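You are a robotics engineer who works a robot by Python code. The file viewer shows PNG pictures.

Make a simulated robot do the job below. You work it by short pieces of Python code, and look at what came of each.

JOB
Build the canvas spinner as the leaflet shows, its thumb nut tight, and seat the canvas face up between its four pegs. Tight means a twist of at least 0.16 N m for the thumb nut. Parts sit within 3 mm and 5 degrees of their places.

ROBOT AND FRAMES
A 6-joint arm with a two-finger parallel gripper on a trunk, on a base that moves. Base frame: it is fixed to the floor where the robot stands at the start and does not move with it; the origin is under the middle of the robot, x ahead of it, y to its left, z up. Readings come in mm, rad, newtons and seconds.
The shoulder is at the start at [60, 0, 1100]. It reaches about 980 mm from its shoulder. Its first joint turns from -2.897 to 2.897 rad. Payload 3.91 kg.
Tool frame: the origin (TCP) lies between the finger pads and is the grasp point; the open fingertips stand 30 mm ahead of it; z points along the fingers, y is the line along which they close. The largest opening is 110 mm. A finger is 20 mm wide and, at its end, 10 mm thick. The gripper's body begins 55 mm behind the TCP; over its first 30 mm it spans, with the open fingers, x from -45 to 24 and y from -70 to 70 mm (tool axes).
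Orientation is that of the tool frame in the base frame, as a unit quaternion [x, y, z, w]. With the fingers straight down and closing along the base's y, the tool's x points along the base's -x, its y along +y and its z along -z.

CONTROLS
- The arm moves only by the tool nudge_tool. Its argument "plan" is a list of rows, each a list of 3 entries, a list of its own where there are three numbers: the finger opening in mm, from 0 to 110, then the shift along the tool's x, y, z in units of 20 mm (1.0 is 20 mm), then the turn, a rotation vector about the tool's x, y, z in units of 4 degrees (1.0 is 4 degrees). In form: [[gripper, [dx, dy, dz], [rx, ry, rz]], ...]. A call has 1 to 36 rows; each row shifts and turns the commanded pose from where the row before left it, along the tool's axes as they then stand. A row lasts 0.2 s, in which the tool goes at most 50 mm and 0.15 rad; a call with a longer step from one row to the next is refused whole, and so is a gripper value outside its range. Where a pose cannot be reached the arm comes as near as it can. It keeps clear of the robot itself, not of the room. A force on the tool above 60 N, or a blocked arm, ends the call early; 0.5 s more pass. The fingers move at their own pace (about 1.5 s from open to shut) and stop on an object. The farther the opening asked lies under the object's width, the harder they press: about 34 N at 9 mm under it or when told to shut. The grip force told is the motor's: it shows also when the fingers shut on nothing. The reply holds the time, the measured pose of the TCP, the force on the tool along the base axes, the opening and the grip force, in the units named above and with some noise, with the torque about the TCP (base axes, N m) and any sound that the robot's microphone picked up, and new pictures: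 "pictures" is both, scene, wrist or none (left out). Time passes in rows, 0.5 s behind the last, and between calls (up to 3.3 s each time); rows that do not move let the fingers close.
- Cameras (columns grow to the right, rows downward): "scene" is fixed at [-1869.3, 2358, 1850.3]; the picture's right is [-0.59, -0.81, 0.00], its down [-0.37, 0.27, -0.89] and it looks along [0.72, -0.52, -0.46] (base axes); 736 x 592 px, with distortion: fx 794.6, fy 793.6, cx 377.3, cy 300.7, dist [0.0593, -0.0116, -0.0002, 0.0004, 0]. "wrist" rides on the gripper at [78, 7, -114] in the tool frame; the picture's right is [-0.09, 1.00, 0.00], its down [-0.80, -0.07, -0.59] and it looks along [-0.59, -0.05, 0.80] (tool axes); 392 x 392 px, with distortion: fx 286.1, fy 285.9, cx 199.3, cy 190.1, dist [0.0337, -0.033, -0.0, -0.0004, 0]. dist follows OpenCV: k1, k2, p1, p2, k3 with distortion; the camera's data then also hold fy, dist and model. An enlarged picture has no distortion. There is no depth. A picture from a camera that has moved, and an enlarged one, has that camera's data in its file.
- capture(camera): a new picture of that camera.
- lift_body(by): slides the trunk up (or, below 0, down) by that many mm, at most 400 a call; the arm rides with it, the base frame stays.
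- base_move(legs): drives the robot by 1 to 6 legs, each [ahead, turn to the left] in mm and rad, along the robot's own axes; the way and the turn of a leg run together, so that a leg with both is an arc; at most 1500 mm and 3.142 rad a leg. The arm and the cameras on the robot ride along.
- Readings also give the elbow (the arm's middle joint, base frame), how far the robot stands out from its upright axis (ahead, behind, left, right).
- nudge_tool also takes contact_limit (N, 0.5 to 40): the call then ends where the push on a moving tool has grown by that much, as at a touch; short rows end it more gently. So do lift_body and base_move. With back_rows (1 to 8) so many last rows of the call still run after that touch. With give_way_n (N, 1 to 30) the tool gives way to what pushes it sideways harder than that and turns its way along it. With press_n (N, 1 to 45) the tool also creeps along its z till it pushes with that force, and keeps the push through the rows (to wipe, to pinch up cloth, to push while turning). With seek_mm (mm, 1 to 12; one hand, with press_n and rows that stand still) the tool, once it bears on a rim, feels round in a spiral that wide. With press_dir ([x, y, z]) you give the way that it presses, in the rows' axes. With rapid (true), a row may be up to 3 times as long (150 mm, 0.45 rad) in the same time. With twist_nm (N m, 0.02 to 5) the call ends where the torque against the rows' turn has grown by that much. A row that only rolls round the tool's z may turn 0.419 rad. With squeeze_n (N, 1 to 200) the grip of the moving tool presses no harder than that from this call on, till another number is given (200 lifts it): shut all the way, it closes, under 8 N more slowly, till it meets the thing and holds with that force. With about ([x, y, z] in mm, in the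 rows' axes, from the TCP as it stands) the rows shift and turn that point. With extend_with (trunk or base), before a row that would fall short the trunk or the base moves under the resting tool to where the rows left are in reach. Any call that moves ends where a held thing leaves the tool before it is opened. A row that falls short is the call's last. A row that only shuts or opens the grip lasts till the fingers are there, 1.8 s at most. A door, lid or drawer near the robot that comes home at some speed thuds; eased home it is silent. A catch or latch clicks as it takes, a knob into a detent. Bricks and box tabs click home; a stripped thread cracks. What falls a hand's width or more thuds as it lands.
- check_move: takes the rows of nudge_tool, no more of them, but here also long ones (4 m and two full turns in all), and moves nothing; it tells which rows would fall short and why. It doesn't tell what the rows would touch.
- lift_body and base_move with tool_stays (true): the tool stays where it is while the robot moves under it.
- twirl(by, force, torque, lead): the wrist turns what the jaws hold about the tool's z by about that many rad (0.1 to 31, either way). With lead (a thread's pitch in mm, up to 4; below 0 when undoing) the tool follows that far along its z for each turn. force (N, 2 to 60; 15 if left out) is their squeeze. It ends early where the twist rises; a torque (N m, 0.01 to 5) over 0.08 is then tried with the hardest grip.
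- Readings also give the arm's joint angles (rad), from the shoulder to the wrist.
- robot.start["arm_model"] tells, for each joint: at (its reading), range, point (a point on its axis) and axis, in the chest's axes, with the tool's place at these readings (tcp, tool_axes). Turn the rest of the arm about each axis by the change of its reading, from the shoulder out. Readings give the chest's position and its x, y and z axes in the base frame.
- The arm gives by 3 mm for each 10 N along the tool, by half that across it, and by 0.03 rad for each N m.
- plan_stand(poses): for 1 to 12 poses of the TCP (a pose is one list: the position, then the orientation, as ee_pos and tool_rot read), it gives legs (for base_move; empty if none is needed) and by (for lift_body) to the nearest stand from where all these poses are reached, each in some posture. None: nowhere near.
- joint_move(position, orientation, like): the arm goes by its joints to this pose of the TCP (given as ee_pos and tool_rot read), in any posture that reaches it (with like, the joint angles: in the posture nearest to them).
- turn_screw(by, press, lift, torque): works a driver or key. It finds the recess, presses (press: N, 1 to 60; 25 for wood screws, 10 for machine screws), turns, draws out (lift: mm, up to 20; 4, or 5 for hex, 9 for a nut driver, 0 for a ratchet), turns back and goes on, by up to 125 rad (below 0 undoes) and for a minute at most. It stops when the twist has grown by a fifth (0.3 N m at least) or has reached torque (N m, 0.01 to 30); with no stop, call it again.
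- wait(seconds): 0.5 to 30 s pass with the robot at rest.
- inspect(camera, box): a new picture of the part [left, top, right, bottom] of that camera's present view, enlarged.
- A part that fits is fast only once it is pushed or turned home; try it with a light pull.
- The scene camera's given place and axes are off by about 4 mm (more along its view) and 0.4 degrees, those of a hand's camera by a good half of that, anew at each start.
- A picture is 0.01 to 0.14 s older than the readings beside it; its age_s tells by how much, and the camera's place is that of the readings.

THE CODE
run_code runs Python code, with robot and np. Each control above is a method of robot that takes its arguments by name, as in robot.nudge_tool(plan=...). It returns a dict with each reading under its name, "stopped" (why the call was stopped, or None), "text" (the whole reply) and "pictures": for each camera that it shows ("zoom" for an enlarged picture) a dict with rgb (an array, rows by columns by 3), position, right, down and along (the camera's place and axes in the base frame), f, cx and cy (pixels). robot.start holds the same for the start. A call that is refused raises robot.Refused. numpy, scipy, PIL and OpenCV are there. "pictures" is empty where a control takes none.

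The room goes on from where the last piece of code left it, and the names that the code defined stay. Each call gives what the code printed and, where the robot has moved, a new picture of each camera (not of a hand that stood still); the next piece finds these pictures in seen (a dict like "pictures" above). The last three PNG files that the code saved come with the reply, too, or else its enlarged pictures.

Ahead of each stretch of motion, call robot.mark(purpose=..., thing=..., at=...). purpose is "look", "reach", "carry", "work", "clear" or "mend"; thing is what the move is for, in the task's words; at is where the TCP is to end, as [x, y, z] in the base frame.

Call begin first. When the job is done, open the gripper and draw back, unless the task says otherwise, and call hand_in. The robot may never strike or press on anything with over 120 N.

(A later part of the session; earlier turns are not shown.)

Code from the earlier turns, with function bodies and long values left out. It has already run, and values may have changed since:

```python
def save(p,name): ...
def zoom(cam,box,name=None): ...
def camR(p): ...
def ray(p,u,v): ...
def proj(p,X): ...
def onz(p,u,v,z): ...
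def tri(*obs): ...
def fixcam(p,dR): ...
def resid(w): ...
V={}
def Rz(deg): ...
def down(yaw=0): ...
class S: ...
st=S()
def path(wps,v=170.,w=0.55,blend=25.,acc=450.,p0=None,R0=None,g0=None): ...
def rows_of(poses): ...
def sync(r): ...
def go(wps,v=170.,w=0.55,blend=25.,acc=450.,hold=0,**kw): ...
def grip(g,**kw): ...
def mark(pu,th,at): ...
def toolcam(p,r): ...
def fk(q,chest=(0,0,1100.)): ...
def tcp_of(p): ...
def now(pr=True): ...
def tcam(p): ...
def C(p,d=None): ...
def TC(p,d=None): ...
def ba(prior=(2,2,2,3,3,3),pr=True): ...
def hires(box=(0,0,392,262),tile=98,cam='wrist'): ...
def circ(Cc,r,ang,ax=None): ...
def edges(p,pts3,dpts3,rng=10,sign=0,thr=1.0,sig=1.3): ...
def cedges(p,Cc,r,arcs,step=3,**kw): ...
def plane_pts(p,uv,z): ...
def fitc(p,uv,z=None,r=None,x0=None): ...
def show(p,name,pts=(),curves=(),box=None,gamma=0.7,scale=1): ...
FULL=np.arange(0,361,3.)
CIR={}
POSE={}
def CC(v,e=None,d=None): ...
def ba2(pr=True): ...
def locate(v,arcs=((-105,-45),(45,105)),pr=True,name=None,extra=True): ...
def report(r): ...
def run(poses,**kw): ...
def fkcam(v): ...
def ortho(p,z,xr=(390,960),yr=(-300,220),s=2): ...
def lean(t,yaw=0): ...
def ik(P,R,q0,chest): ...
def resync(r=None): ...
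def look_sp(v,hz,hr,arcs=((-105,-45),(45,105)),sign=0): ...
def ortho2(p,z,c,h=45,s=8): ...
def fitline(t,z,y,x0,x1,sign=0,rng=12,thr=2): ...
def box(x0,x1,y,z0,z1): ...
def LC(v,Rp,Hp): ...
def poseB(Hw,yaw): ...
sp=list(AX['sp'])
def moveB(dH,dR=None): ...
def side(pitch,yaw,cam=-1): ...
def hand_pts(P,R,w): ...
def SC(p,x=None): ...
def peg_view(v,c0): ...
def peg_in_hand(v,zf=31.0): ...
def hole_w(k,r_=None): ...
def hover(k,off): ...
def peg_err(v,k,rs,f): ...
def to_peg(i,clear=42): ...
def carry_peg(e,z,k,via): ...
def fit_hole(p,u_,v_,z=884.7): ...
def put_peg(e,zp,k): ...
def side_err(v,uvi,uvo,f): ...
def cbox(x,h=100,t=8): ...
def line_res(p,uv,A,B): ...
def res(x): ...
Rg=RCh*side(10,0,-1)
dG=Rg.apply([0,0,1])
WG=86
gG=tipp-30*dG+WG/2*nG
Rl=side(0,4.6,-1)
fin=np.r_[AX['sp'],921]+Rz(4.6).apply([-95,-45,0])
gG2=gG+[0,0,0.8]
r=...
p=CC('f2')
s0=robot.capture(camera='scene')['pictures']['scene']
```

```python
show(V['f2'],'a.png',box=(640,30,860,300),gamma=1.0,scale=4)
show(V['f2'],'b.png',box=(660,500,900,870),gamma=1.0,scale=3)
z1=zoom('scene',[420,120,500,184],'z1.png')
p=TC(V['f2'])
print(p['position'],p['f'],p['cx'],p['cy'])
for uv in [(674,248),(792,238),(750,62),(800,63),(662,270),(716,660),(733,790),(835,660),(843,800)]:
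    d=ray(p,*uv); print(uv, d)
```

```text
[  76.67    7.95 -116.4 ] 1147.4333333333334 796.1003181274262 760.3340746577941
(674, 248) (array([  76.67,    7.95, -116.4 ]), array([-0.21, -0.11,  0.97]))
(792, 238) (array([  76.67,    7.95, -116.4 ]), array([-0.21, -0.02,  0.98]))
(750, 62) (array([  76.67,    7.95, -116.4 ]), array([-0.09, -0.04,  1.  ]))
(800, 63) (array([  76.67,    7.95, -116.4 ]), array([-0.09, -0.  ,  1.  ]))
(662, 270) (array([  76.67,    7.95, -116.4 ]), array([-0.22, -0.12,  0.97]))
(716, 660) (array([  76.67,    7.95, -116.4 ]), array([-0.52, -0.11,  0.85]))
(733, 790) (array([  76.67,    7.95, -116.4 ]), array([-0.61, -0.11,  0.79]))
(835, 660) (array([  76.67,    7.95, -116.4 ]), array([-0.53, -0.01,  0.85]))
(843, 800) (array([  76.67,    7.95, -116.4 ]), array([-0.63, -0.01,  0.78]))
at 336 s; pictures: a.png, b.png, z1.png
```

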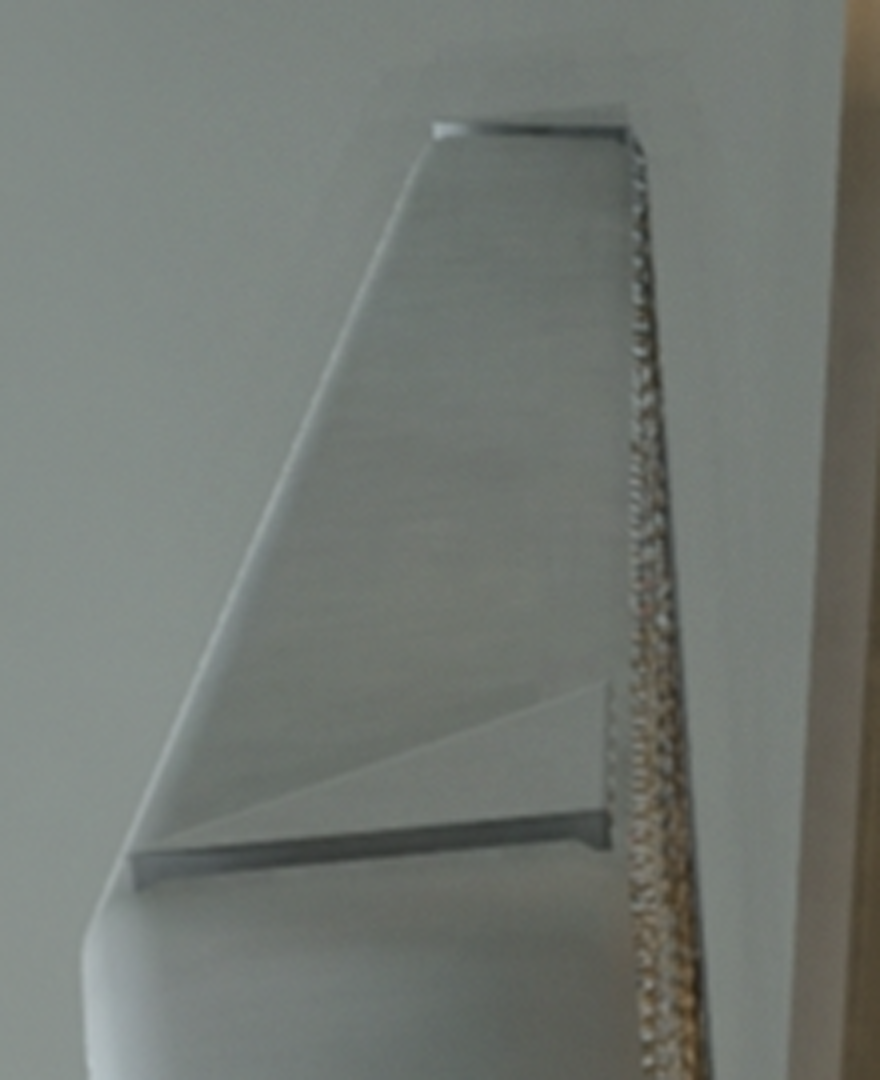

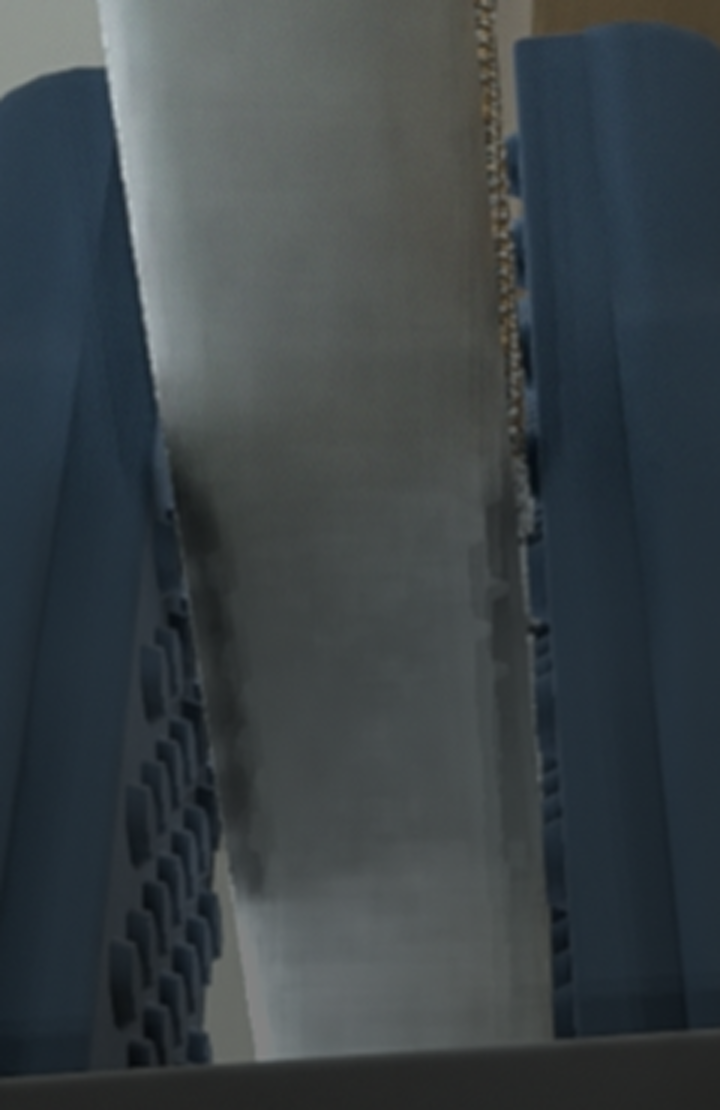

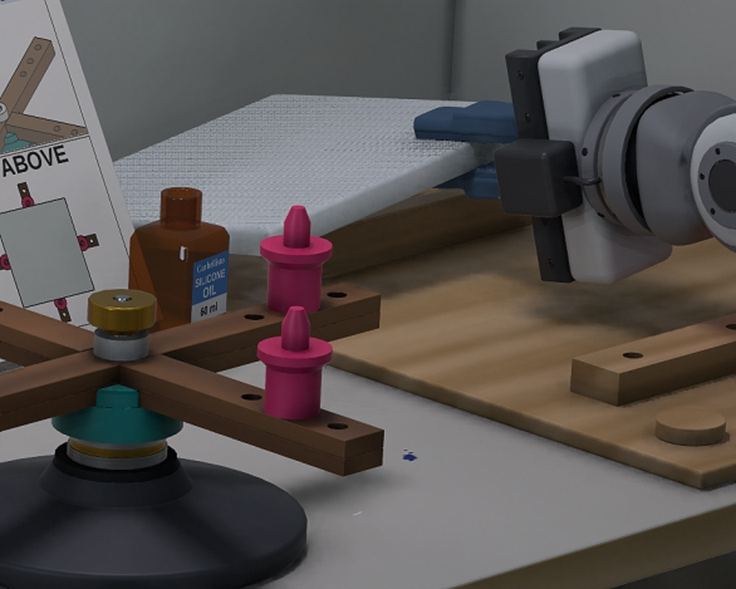

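```python
np.set_printoptions(precision=3,suppress=True)
p=TC(V['f2'])
def at_z(p,uv,z):
    o,d=ray(p,*uv); return o+d*(z-o[2])/d[2]
for uv,z in [((673.5,243),-3),((792,232.5),-3),((748.5,60.5),194),((796.5,62),194),((662,268),-3),((817,262),-4)]:
    print(uv,at_z(p,uv,z))
CT=np.array([[53,0,-4],[50,0,196],[-150,0,193],[-147,0,-7],[53,0,-4]],float)
P0,R0=tcp_of(V['f2']); P0=P0+POSE['f2'][:3]
print(P0, P0+R0.apply(CT))
cur=[P0+R0.apply(CT+[0,y,0]) for y in(-7.5,7.5)]
show(SC(z1),'a.png',curves=cur,scale=2)
hov=fin+[0,0,22]
wps=[(st.p+[0,0,28],None,0),(np.array([690,-28,935.]),Rl,0),(np.array([592,-32,962.]),Rl,0),(np.array([572,110,968.]),Rl,0),(np.array([490,255,968.]),Rl,0),(hov+[6,-6,20],Rl,0),(hov,Rl,0)]
ps=path(wps,v=170,w=.4,blend=30)
print(len(ps))
for P,R,g in ps:
    c=P+R.apply(CT); h=hand_pts(P,R,13)
    print(P.round(0), 'FL',c[3].round(0),'RL',c[2].round(0),'hand minz',h[:,2].min().round(0))
print(robot.check_move(plan=rows_of(ps))['text'])
```

```text
(673.5, 243) [52.832 -5.113 -3.   ]
(792, 232.5) [52.767  5.852 -3.   ]
(748.5, 60.5) [ 49.021  -4.525 194.   ]
(796.5, 62) [ 47.749   6.538 194.   ]
(662, 268) [50.769 -6.511 -3.   ]
(817, 262) [50.257  7.943 -4.   ]
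[712.892 -19.143 869.438] [[712.598 -71.76  876.945]
 [909.05  -59.718 841.302]
 [892.368 138.017 816.165]
 [695.916 125.974 851.808]
 [712.598 -71.76  876.945]]
21
[711. -18. 878.] FL [694. 128. 860.] RL [890. 140. 825.] hand minz 830.0
[709. -18. 898.] FL [692. 127. 882.] RL [889. 140. 850.] hand minz 850.0
[702. -22. 913.] FL [685. 124. 903.] RL [883. 140. 882.] hand minz 862.0
[695. -26. 926.] FL [677. 120. 922.] RL [876. 138. 914.] hand minz 873.0
[678. -28. 938.] FL [659. 118. 938.] RL [858. 137. 937.] hand minz 883.0
[647. -30. 947.] FL [628. 116. 947.] RL [828. 135. 947.] hand minz 892.0
[616. -31. 955.] FL [597. 115. 955.] RL [796. 134. 955.] hand minz 900.0
[592. -22. 962.] FL [573. 124. 962.] RL [773. 143. 962.] hand minz 907.0
[586.   9. 964.] FL [567. 155. 964.] RL [767. 174. 964.] hand minz 909.0
[582.  41. 965.] FL [563. 187. 965.] RL [762. 206. 965.] hand minz 910.0
[577.  74. 966.] FL [558. 220. 966.] RL [757. 239. 966.] hand minz 911.0
[571. 106. 968.] FL [553. 252. 968.] RL [752. 271. 968.] hand minz 913.0
[558. 135. 968.] FL [539. 281. 968.] RL [738. 300. 968.] hand minz 913.0
[541. 164. 968.] FL [523. 310. 968.] RL [722. 329. 968.] hand minz 913.0
[525. 193. 968.] FL [506. 339. 968.] RL [706. 358. 968.] hand minz 913.0
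[509. 221. 968.] FL [490. 367. 968.] RL [689. 386. 968.] hand minz 913.0
[492. 249. 968.] FL [473. 395. 968.] RL [673. 414. 968.] hand minz 913.0
[469. 272. 966.] FL [451. 418. 966.] RL [650. 437. 966.] hand minz 911.0
[445. 293. 963.] FL [426. 439. 963.] RL [625. 458. 963.] hand minz 908.0
[432. 305. 950.] FL [413. 451. 950.] RL [612. 470. 950.] hand minz 895.0
[429. 307. 943.] FL [411. 453. 943.] RL [610. 472. 943.] hand minz 888.0
every row is in reach
at 336 s; pictures: scene, wrist, a.png
```

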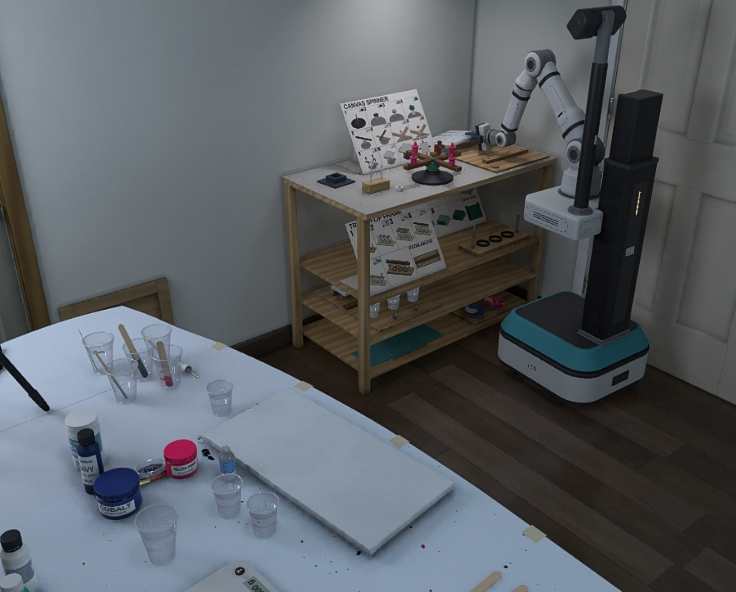

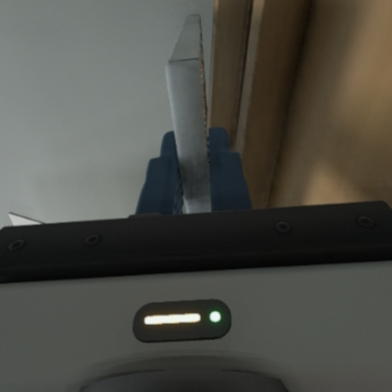

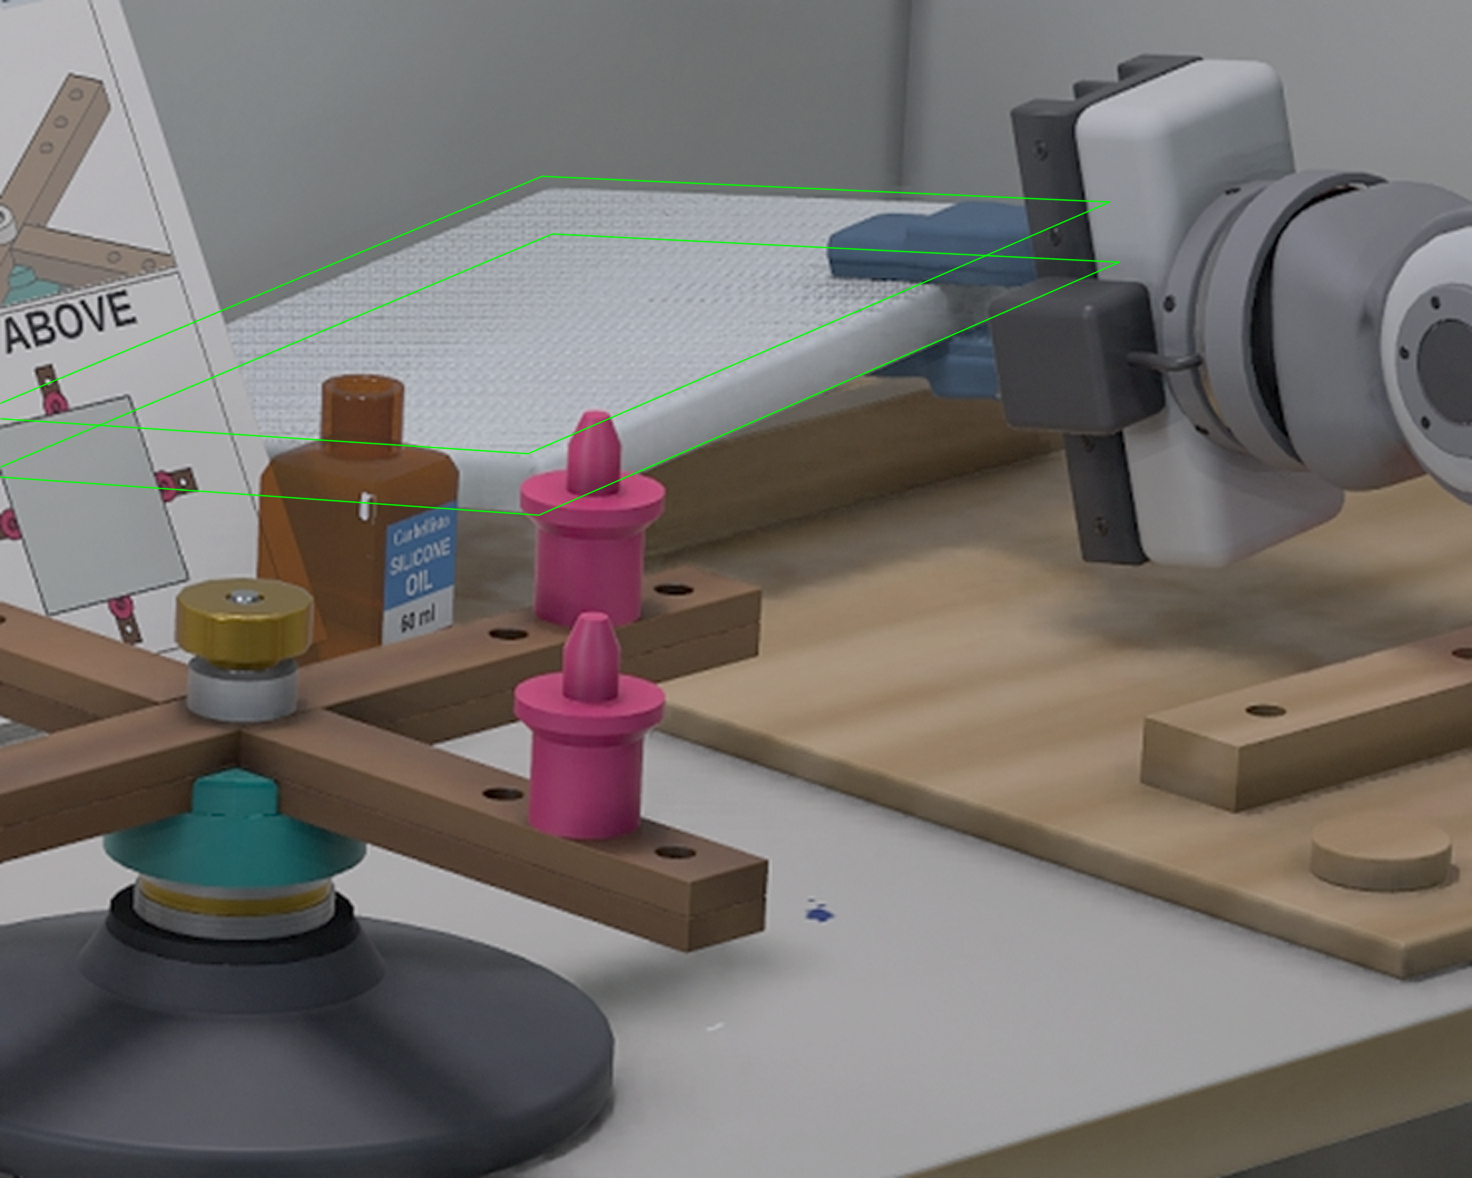

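```python
Rl=side(0,3.8,-1)
tgt=np.array([590,-32,964.])
mark('carry','canvas',tgt)
r=go([(st.p+[0,0,30],None,0),(np.array([690,-30,937.]),Rl,0),(tgt,Rl,0)],v=130,w=.35,blend=25,acc=300,hold=2)
V['c1']=hires(); fkcam('c1'); show(V['c1'],'c1.png')
z1=zoom('scene',[410,100,530,196],'z1.png')
```

```text
t 338.7 stop: None | ee [590.6, -33.1, 961.4] fk [589.651 -32.35  962.791] fk-cmd [-0.349 -0.35  -1.209] rot [-0.147  0.214 -0.034] | F [-0.3, 0.9, -1.5] T [-0.12, 0.17, 0.0] | w 13.0 gf 33.9 | chest 960.5 225.0
    {'mean force': [-0.36, -0.01, -1.84]}
at 339 s; pictures: scene, wrist, c1.png, z1.png
```

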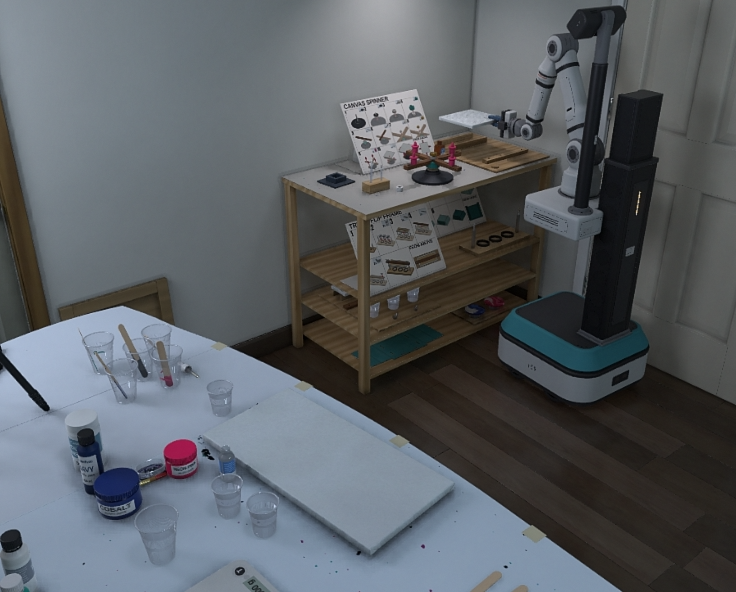

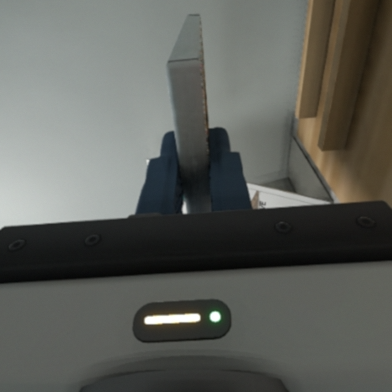

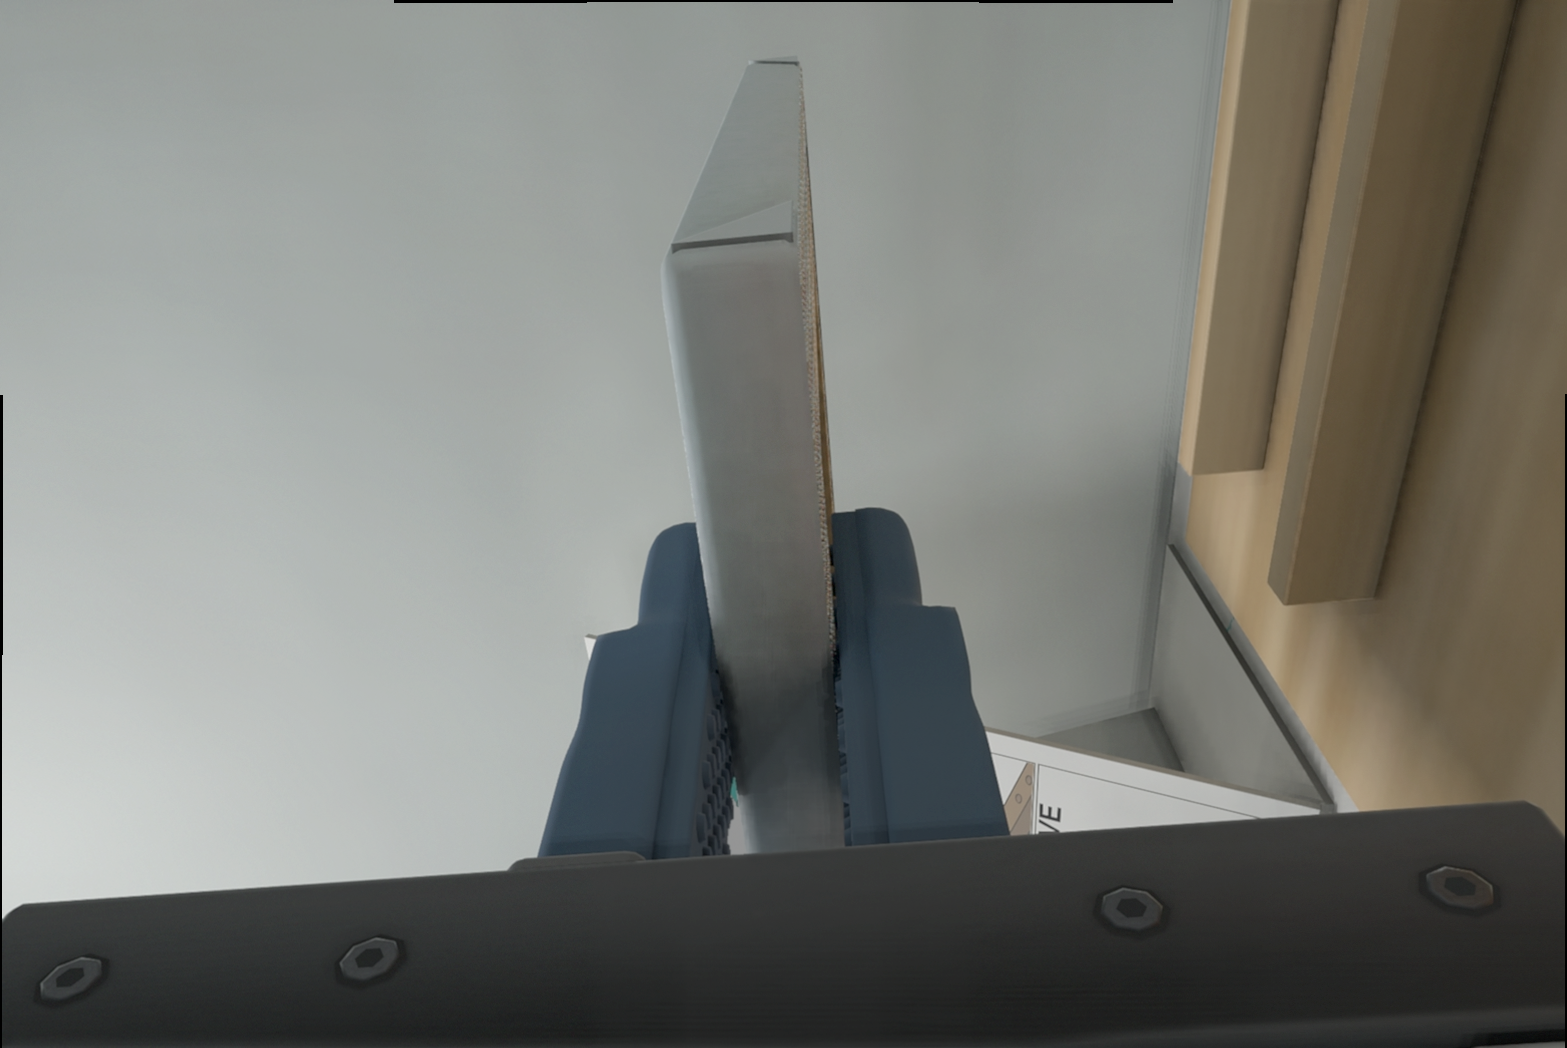

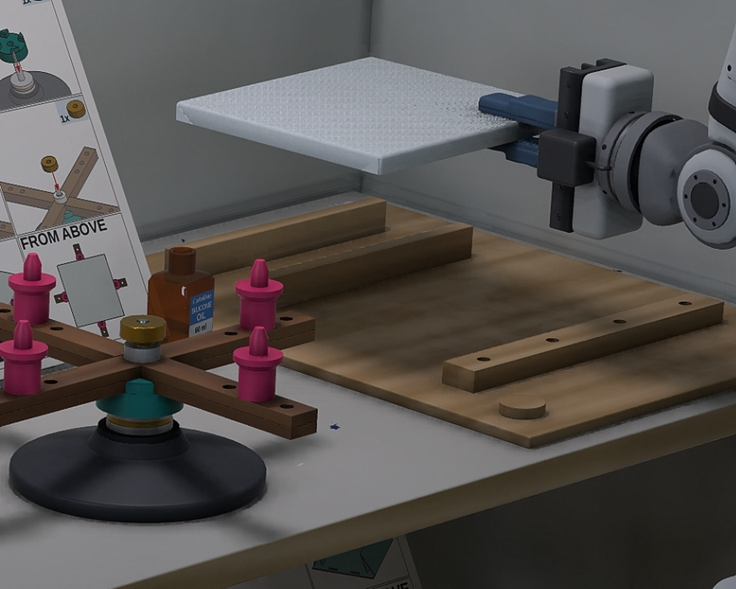

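```python
S1=hires(box=(432,100,512,136),tile=40,cam='scene') if False else None
za=zoom('scene',[434,98,500,151],'za.png')
P1,R1=tcp_of(V['c1']); P1=P1+POSE['c1'][:3]
print(P1,(R1*Rl.inv()).as_rotvec(degrees=True))
cur=[P1+R1.apply(CT+[0,y,0]) for y in(-7.5,7.5)]
show(SC(za),'a.png',curves=cur,scale=2,gamma=1)
show(SC(za),'b.png',scale=2,gamma=1)
show(V['c1'],'c.png',box=(640,30,860,300),gamma=1.0,scale=4)
```

```text
[590.098 -33.18  962.489] [-0.264  0.298 -0.156]
at 339 s; pictures: a.png, b.png, c.png
```

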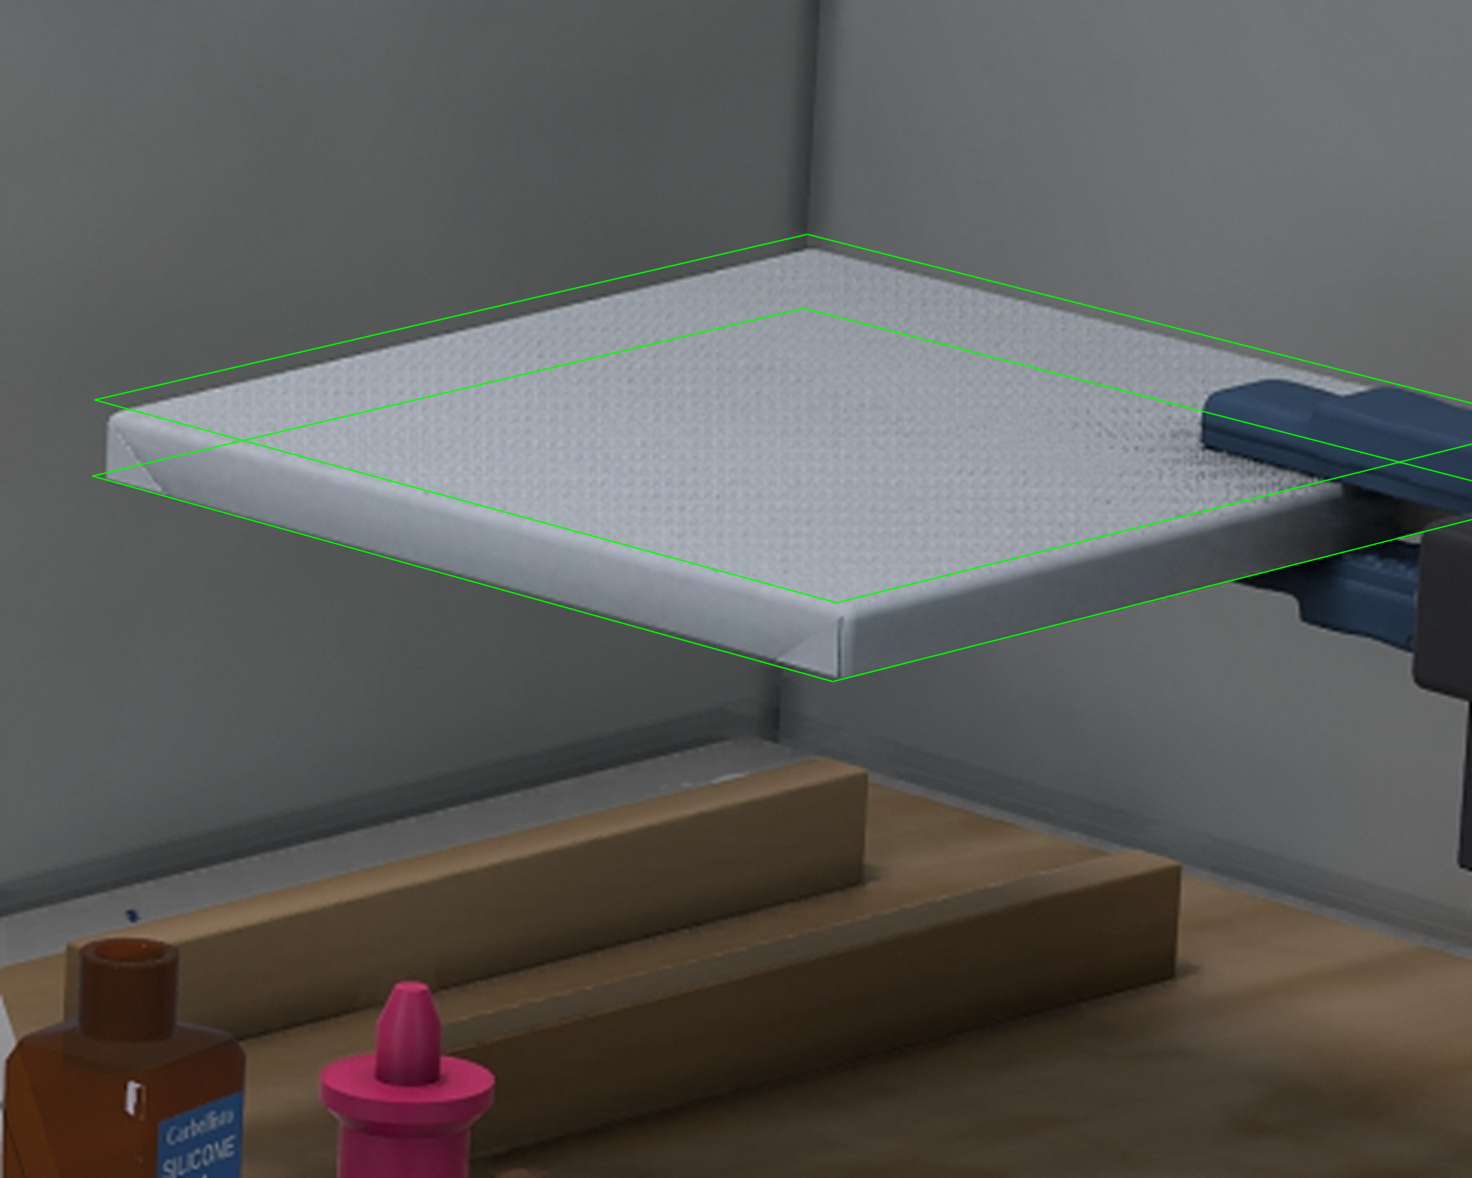

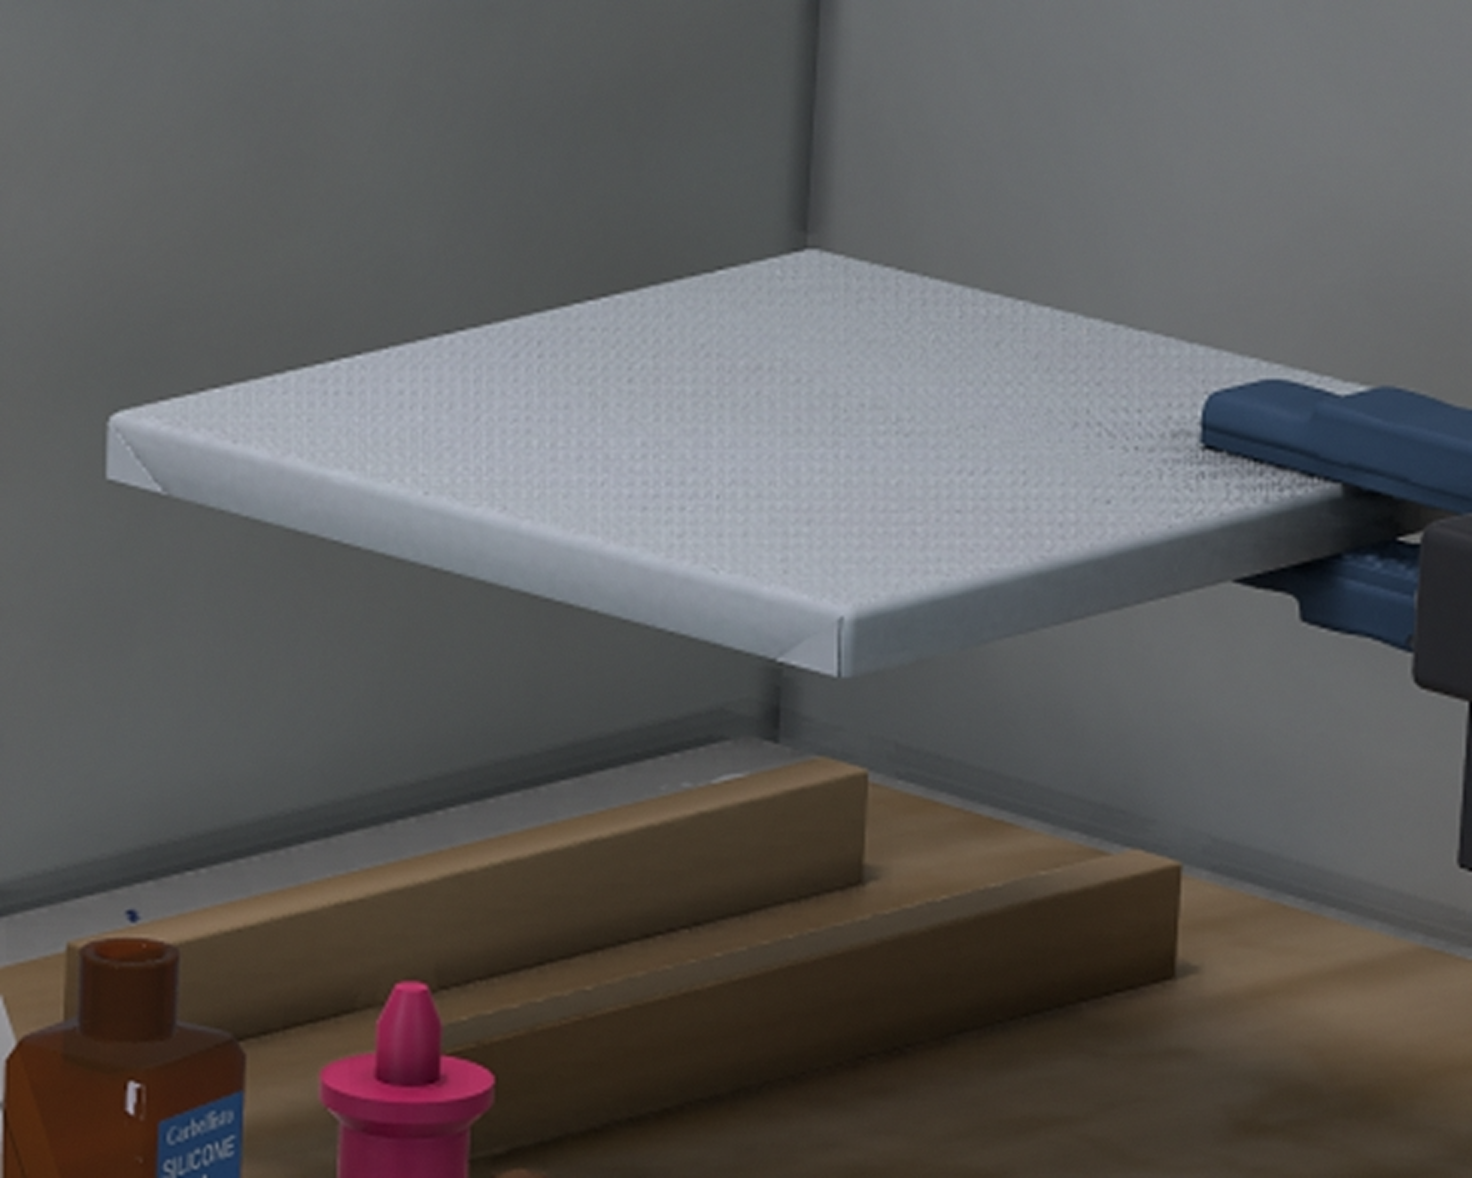

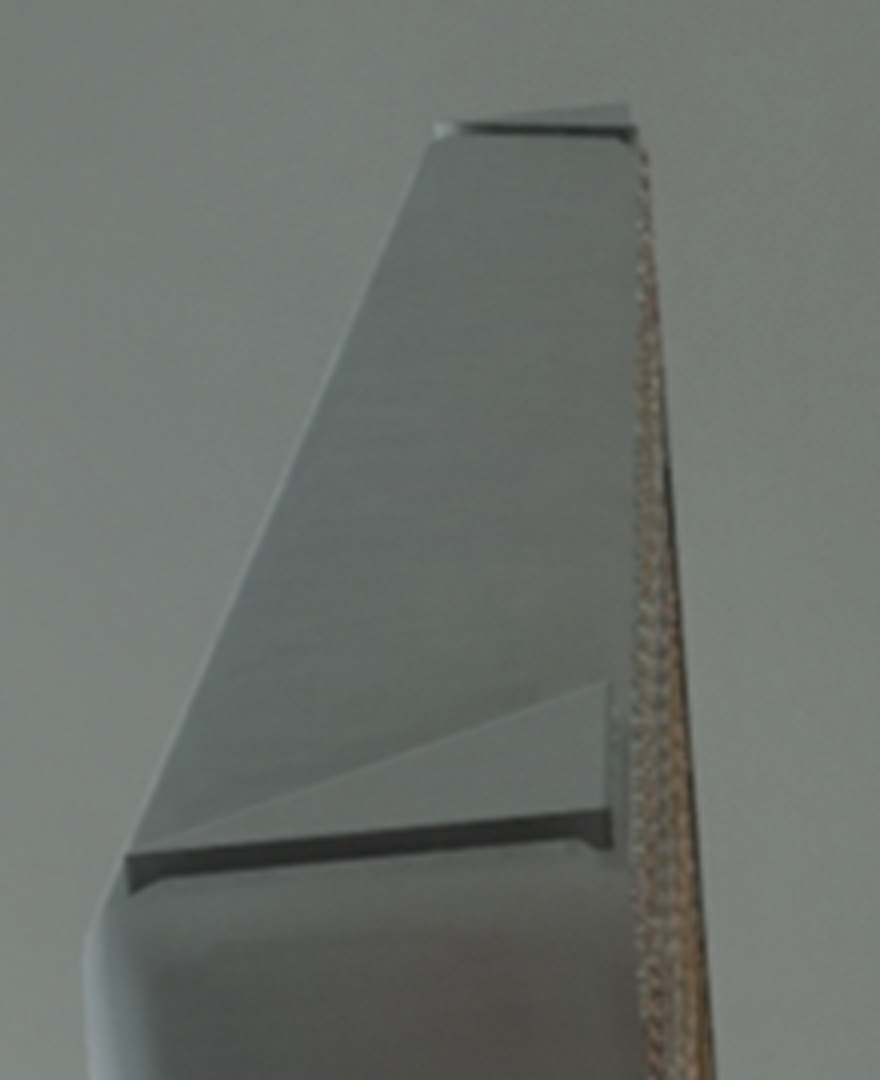

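```python
cc=np.array([-48.3,0,94.5])
fin=np.r_[sp,921.]-Rl.apply(cc); hov=fin+[0,0,24]
print(fin)
wps=[(np.array([574,110,970.]),Rl,0),(np.array([492,255,970.]),Rl,0),(hov+[5,-5,20],Rl,0),(hov,Rl,0)]
ps=path(wps,v=150,w=.4,blend=35,acc=250)
print(len(ps),robot.check_move(plan=rows_of(ps))['text'])
mark('carry','canvas',hov)
r=run(ps+[ps[-1]]*3)
V['c2']=hires(); fkcam('c2'); show(V['c2'],'c2.png')
z2=zoom('scene',[394,124,474,188],'z2.png')
```

```text
[429.285 305.256 921.   ]
17 every row is in reach
t 342.8 stop: None | ee [430.3, 305.5, 943.2] fk [430.764 305.209 944.509] fk-cmd [ 1.479 -0.047 -0.491] rot [0.066 0.132 0.139] | F [-0.7, -0.4, -1.7] T [-0.07, 0.16, 0.0] | w 13.0 gf 34.1 | chest 960.5 225.0
    {'mean force': [-0.06, 0.19, -1.83]}
at 343 s; pictures: scene, wrist, c2.png, z2.png
```

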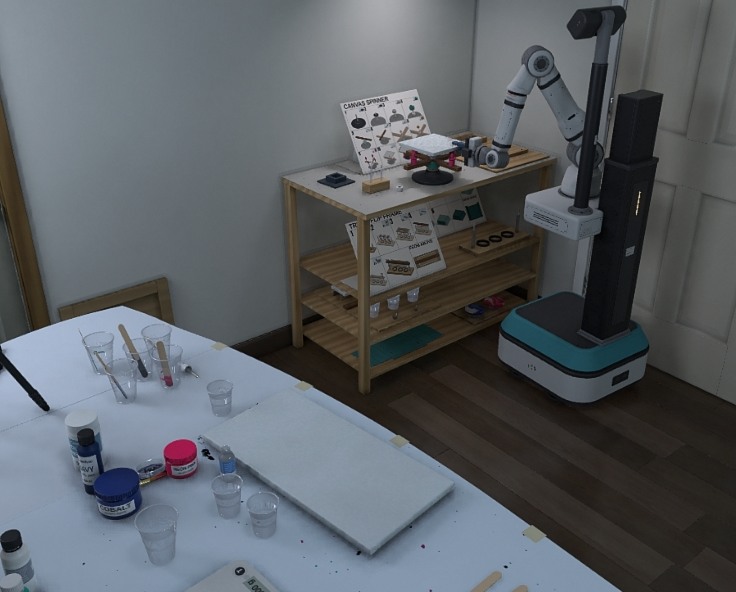

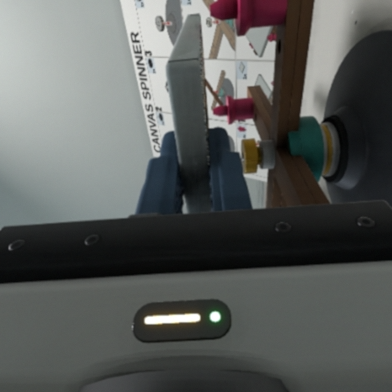

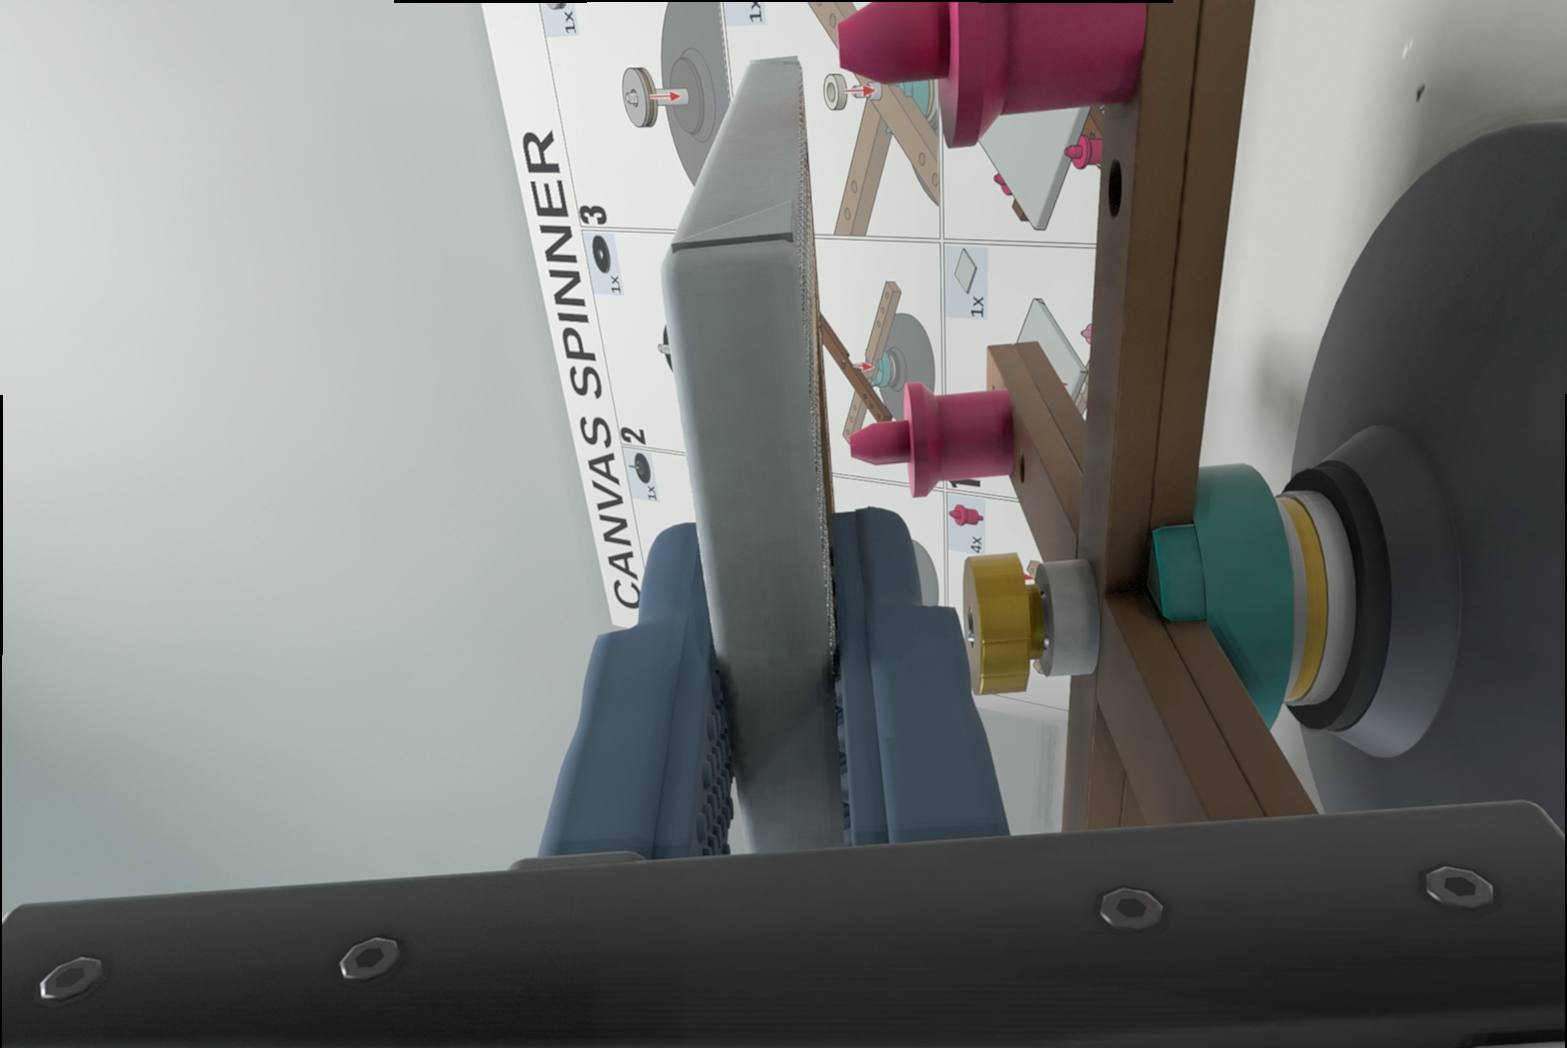

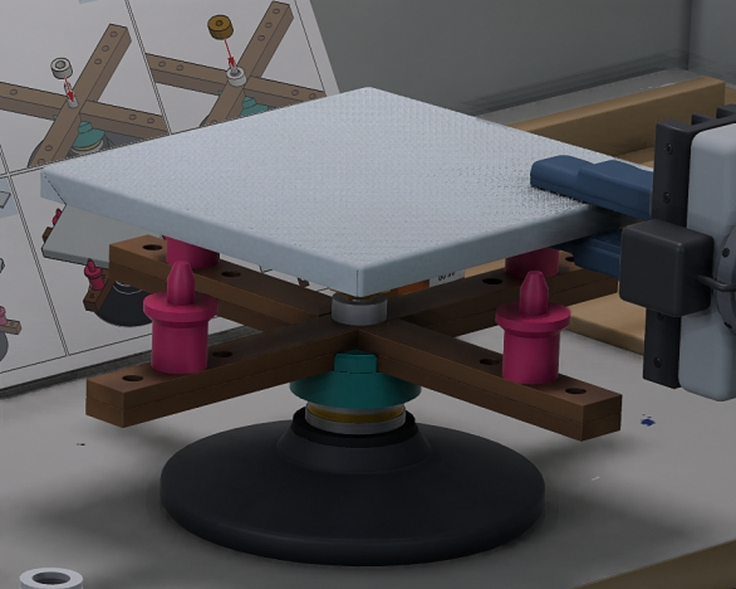

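```python
show(V['c2'],'a.png',box=(730,0,1170,170),gamma=.8,scale=3)
show(V['c2'],'b.png',box=(830,360,1130,710),gamma=.8,scale=3)
P2,R2=tcp_of(V['c2']); P2=P2+POSE['c2'][:3]; print(P2,(R2*Rl.inv()).as_rotvec(degrees=True))
CT=np.array([[52,0,-4],[49,0,196],[-151,0,193],[-148,0,-7],[52,0,-4]],float)
cur=[P2+R2.apply(CT+[0,y,0]) for y in(-7,7.5)]
YW=4.6
for k in range(4):
    h=hole_w(k,106.3)
    cur+=[circ([h[0],h[1],913],16,FULL),circ([h[0],h[1],930],3,FULL),circ([h[0],h[1],922],6,FULL)]
show(SC(z2),'c.png',curves=cur,scale=2,gamma=.8)
print(CIR)
```

```text
[430.732 305.213 944.126] [0.047 0.183 0.11 ]
{'disc': ['sp', np.float64(84.48653444987661), np.float64(810.0953425151982), {'start': array([[ 918.211,  735.075],
       [ 925.409,  739.693],
       [ 932.771,  744.181],
       [ 940.286,  748.533],
       [ 948.274,  752.075],
       [ 956.288,  755.704],
       [ 964.696,  758.494],
       [ 973.136,  761.38 ],
       [ 981.889,  763.404],
       [ 990.777,  765.04 ],
       [ 999.71 ,  766.782],
       [1008.835,  767.641],
       [1018.027,  768.36 ],
       [1027.302,  768.69 ],
       [1036.637,  768.381],
       [1046.032,  768.183],
       [1055.421,  767.097],
       [1064.838,  765.874],
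       [1074.2  ,  764.019],
       [1083.571,  762.029],
       [1092.896,  759.658],
       [1102.157,  756.909],
       [1111.247,  753.551],
       [1120.216,  749.83 ],
       [1129.148,  745.979],
       [1137.937,  741.769],
       [1146.321,  736.768],
       [1154.879,  732.082],
       [1162.976,  726.63 ],
       [1170.834,  720.858],
       [1178.59 ,  714.973],
       [1185.941,  708.569]]), 'w3': array([[ 480.873,  319.593],
       [ 486.101,  335.882],
       [ 492.968,  351.413],
       [ 499.575,  366.868],
       [ 507.267,  381.624],
       [ 515.767,  395.727],
       [ 524.197,  409.69 ],
       [ 533.785,  422.682],
       [ 543.476,  435.397],
       [ 553.839,  447.371],
       [ 564.822,  458.564],
       [ 575.694,  469.68 ],
       [ 587.626,  479.432],
       [ 599.425,  489.118],
       [ 977.991,  483.304],
       [ 989.234,  473.088],
       [1000.811,  462.949],
       [1011.462,  451.648],
       [1021.66 ,  439.757],
       [1031.971,  427.744],
       [1040.993,  414.542],
       [1050.096,  401.212],
       [1058.22 ,  387.068],
       [1065.967,  372.528],
       [1073.324,  357.581],
       [1079.34 ,  341.857],
       [1085.37 ,  325.958],
       [1090.215,  309.471],
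       [1094.553,  292.665],
       [1098.6  ,  275.644]])}], 'bosst': ['sp', np.float64(27.941761053470845), np.float64(833.8939188286574), {'start': array([[1102.188,  588.089],
       [1099.233,  586.584],
       [1096.121,  585.478],
       [1092.915,  584.526],
       [1089.623,  583.731],
       [1086.297,  582.85 ],
       [1082.853,  582.377],
       [1079.34 ,  582.318],
       [1075.818,  581.677],
       [1072.233,  581.703],
       [1068.626,  581.896],
       [1065.009,  582.257],
       [1061.393,  582.783],
       [1057.736,  583.23 ],
       [1054.144,  584.085],
       [1050.587,  585.1  ],
       [1046.991,  586.036],
       [1043.524,  587.364],
       [1040.124,  588.841],
       [1036.8  ,  590.46 ],
       [1033.438,  592.002],
       [1030.286,  593.898],
       [1027.24 ,  595.921],
       [1024.307,  598.065],
       [1021.335,  600.131],
       [1018.645,  602.502],
       [1016.092,  604.973],
       [1013.684,  607.535],
       [1011.232,  610.023],
       [1008.921,  612.607],
       [1006.966,  615.417],
       [1005.179,  618.287],
       [1003.341,  621.094],
       [1001.894,  624.071],
       [1000.626,  627.084],
       [ 999.302,  630.046],
       [ 998.395,  633.117],
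       [ 997.674,  636.197],
       [ 997.141,  639.28 ],
       [ 996.545,  642.334],
       [ 996.137,  645.404],
       [ 996.166,  648.47 ],
       [ 996.384,  651.505],
       [ 996.542,  654.541],
       [ 997.378,  657.446],
       [ 997.91 ,  660.409],
       [ 998.851,  663.206]]), 'w3': array([[733.574, 176.441],
       [728.056, 179.237],
       [723.159, 182.943],
       [717.89 , 186.111],
       [713.269, 190.16 ],
       [708.715, 194.273],
       [704.208, 198.464],
       [700.31 , 203.231],
       [696.283, 207.894],
       [692.712, 212.92 ],
       [689.415, 218.131],
       [686.178, 223.394],
       [683.445, 228.936],
       [681.008, 234.611],
       [678.87 , 240.401],
       [677.036, 246.289],
       [675.265, 252.2  ],
       [674.044, 258.241],
       [673.132, 264.326],
       [672.281, 270.418],
       [672.236, 276.555],
       [671.999, 282.672],
       [672.316, 288.769],
       [672.685, 294.855],
       [673.601, 300.864],
       [674.809, 306.799],
       [676.061, 312.713],
       [677.838, 318.468],
       [679.887, 324.104],
       [681.973, 329.711],
       [684.55 , 335.082],
       [687.159, 340.421],
       [690.442, 345.341],
       [693.535, 350.35 ],
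       [696.863, 355.187],
       [700.793, 359.513],
       [704.544, 363.952]])}], 'bossb': ['sp', np.float64(33.96030433541543), np.float64(824.8848805956703), {'start': array([[1104.998,  565.209],
       [1101.349,  563.662],
       [1097.644,  562.326],
       [1093.823,  561.175],
       [1089.9  ,  560.214],
       [1085.885,  559.447],
       [1081.791,  558.876],
       [1077.647,  558.255],
       [1073.422,  558.084],
       [1069.158,  558.115],
       [1064.848,  558.099],
       [1060.565,  558.784],
       [1056.221,  559.173],
       [1051.924,  560.009],
       [1047.656,  561.041],
       [1043.354,  562.027],
       [1039.173,  563.444],
       [1035.06 ,  565.044],
       [1030.922,  566.596],
       [1026.974,  568.551],
       [1023.131,  570.673],
       [1019.405,  572.953],
       [1015.662,  575.181],
       [1012.04 ,  577.565],
       [1008.873,  580.478],
       [1005.538,  583.138],
       [1002.353,  585.931],
       [ 999.702,  589.178],
       [ 996.662,  592.039],
       [ 994.187,  595.318],
       [ 991.696,  598.541],
       [ 989.61 ,  601.978],
       [ 987.729,  605.473],
       [ 985.6  ,  608.816],
       [ 984.132,  612.423],
       [ 982.881,  616.058],
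       [ 981.606,  619.649],
       [ 980.791,  623.324],
       [ 979.95 ,  626.964],
       [ 979.329,  630.621],
       [ 979.179,  634.29 ],
       [ 979.002,  637.94 ],
       [ 979.298,  641.551],
       [ 979.561,  645.116]]), 'w3': array([[724.543, 144.34 ],
       [718.008, 147.768],
       [711.873, 151.74 ],
       [705.969, 156.059],
       [700.149, 160.521],
       [694.748, 165.495],
       [689.444, 170.597],
       [684.804, 176.314],
       [680.088, 181.973],
       [675.676, 187.892],
       [671.797, 194.176],
       [668.037, 200.543],
       [664.843, 207.211],
       [661.771, 213.941],
       [659.288, 220.905],
       [657.172, 227.979],
       [655.178, 235.087],
       [653.796, 242.326],
       [652.535, 249.581],
       [651.641, 256.883],
       [651.364, 264.216],
       [651.201, 271.539],
       [651.65 , 278.827],
       [652.207, 286.09 ],
       [653.119, 293.301],
       [654.866, 300.324],
       [656.223, 307.419],
       [658.396, 314.267],
       [660.657, 321.061],
       [663.239, 327.715],
       [666.354, 334.098],
       [669.544, 340.414],
       [673.446, 346.272],
       [677.387, 352.017]])}]}
at 343 s; pictures: a.png, b.png, c.png
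```

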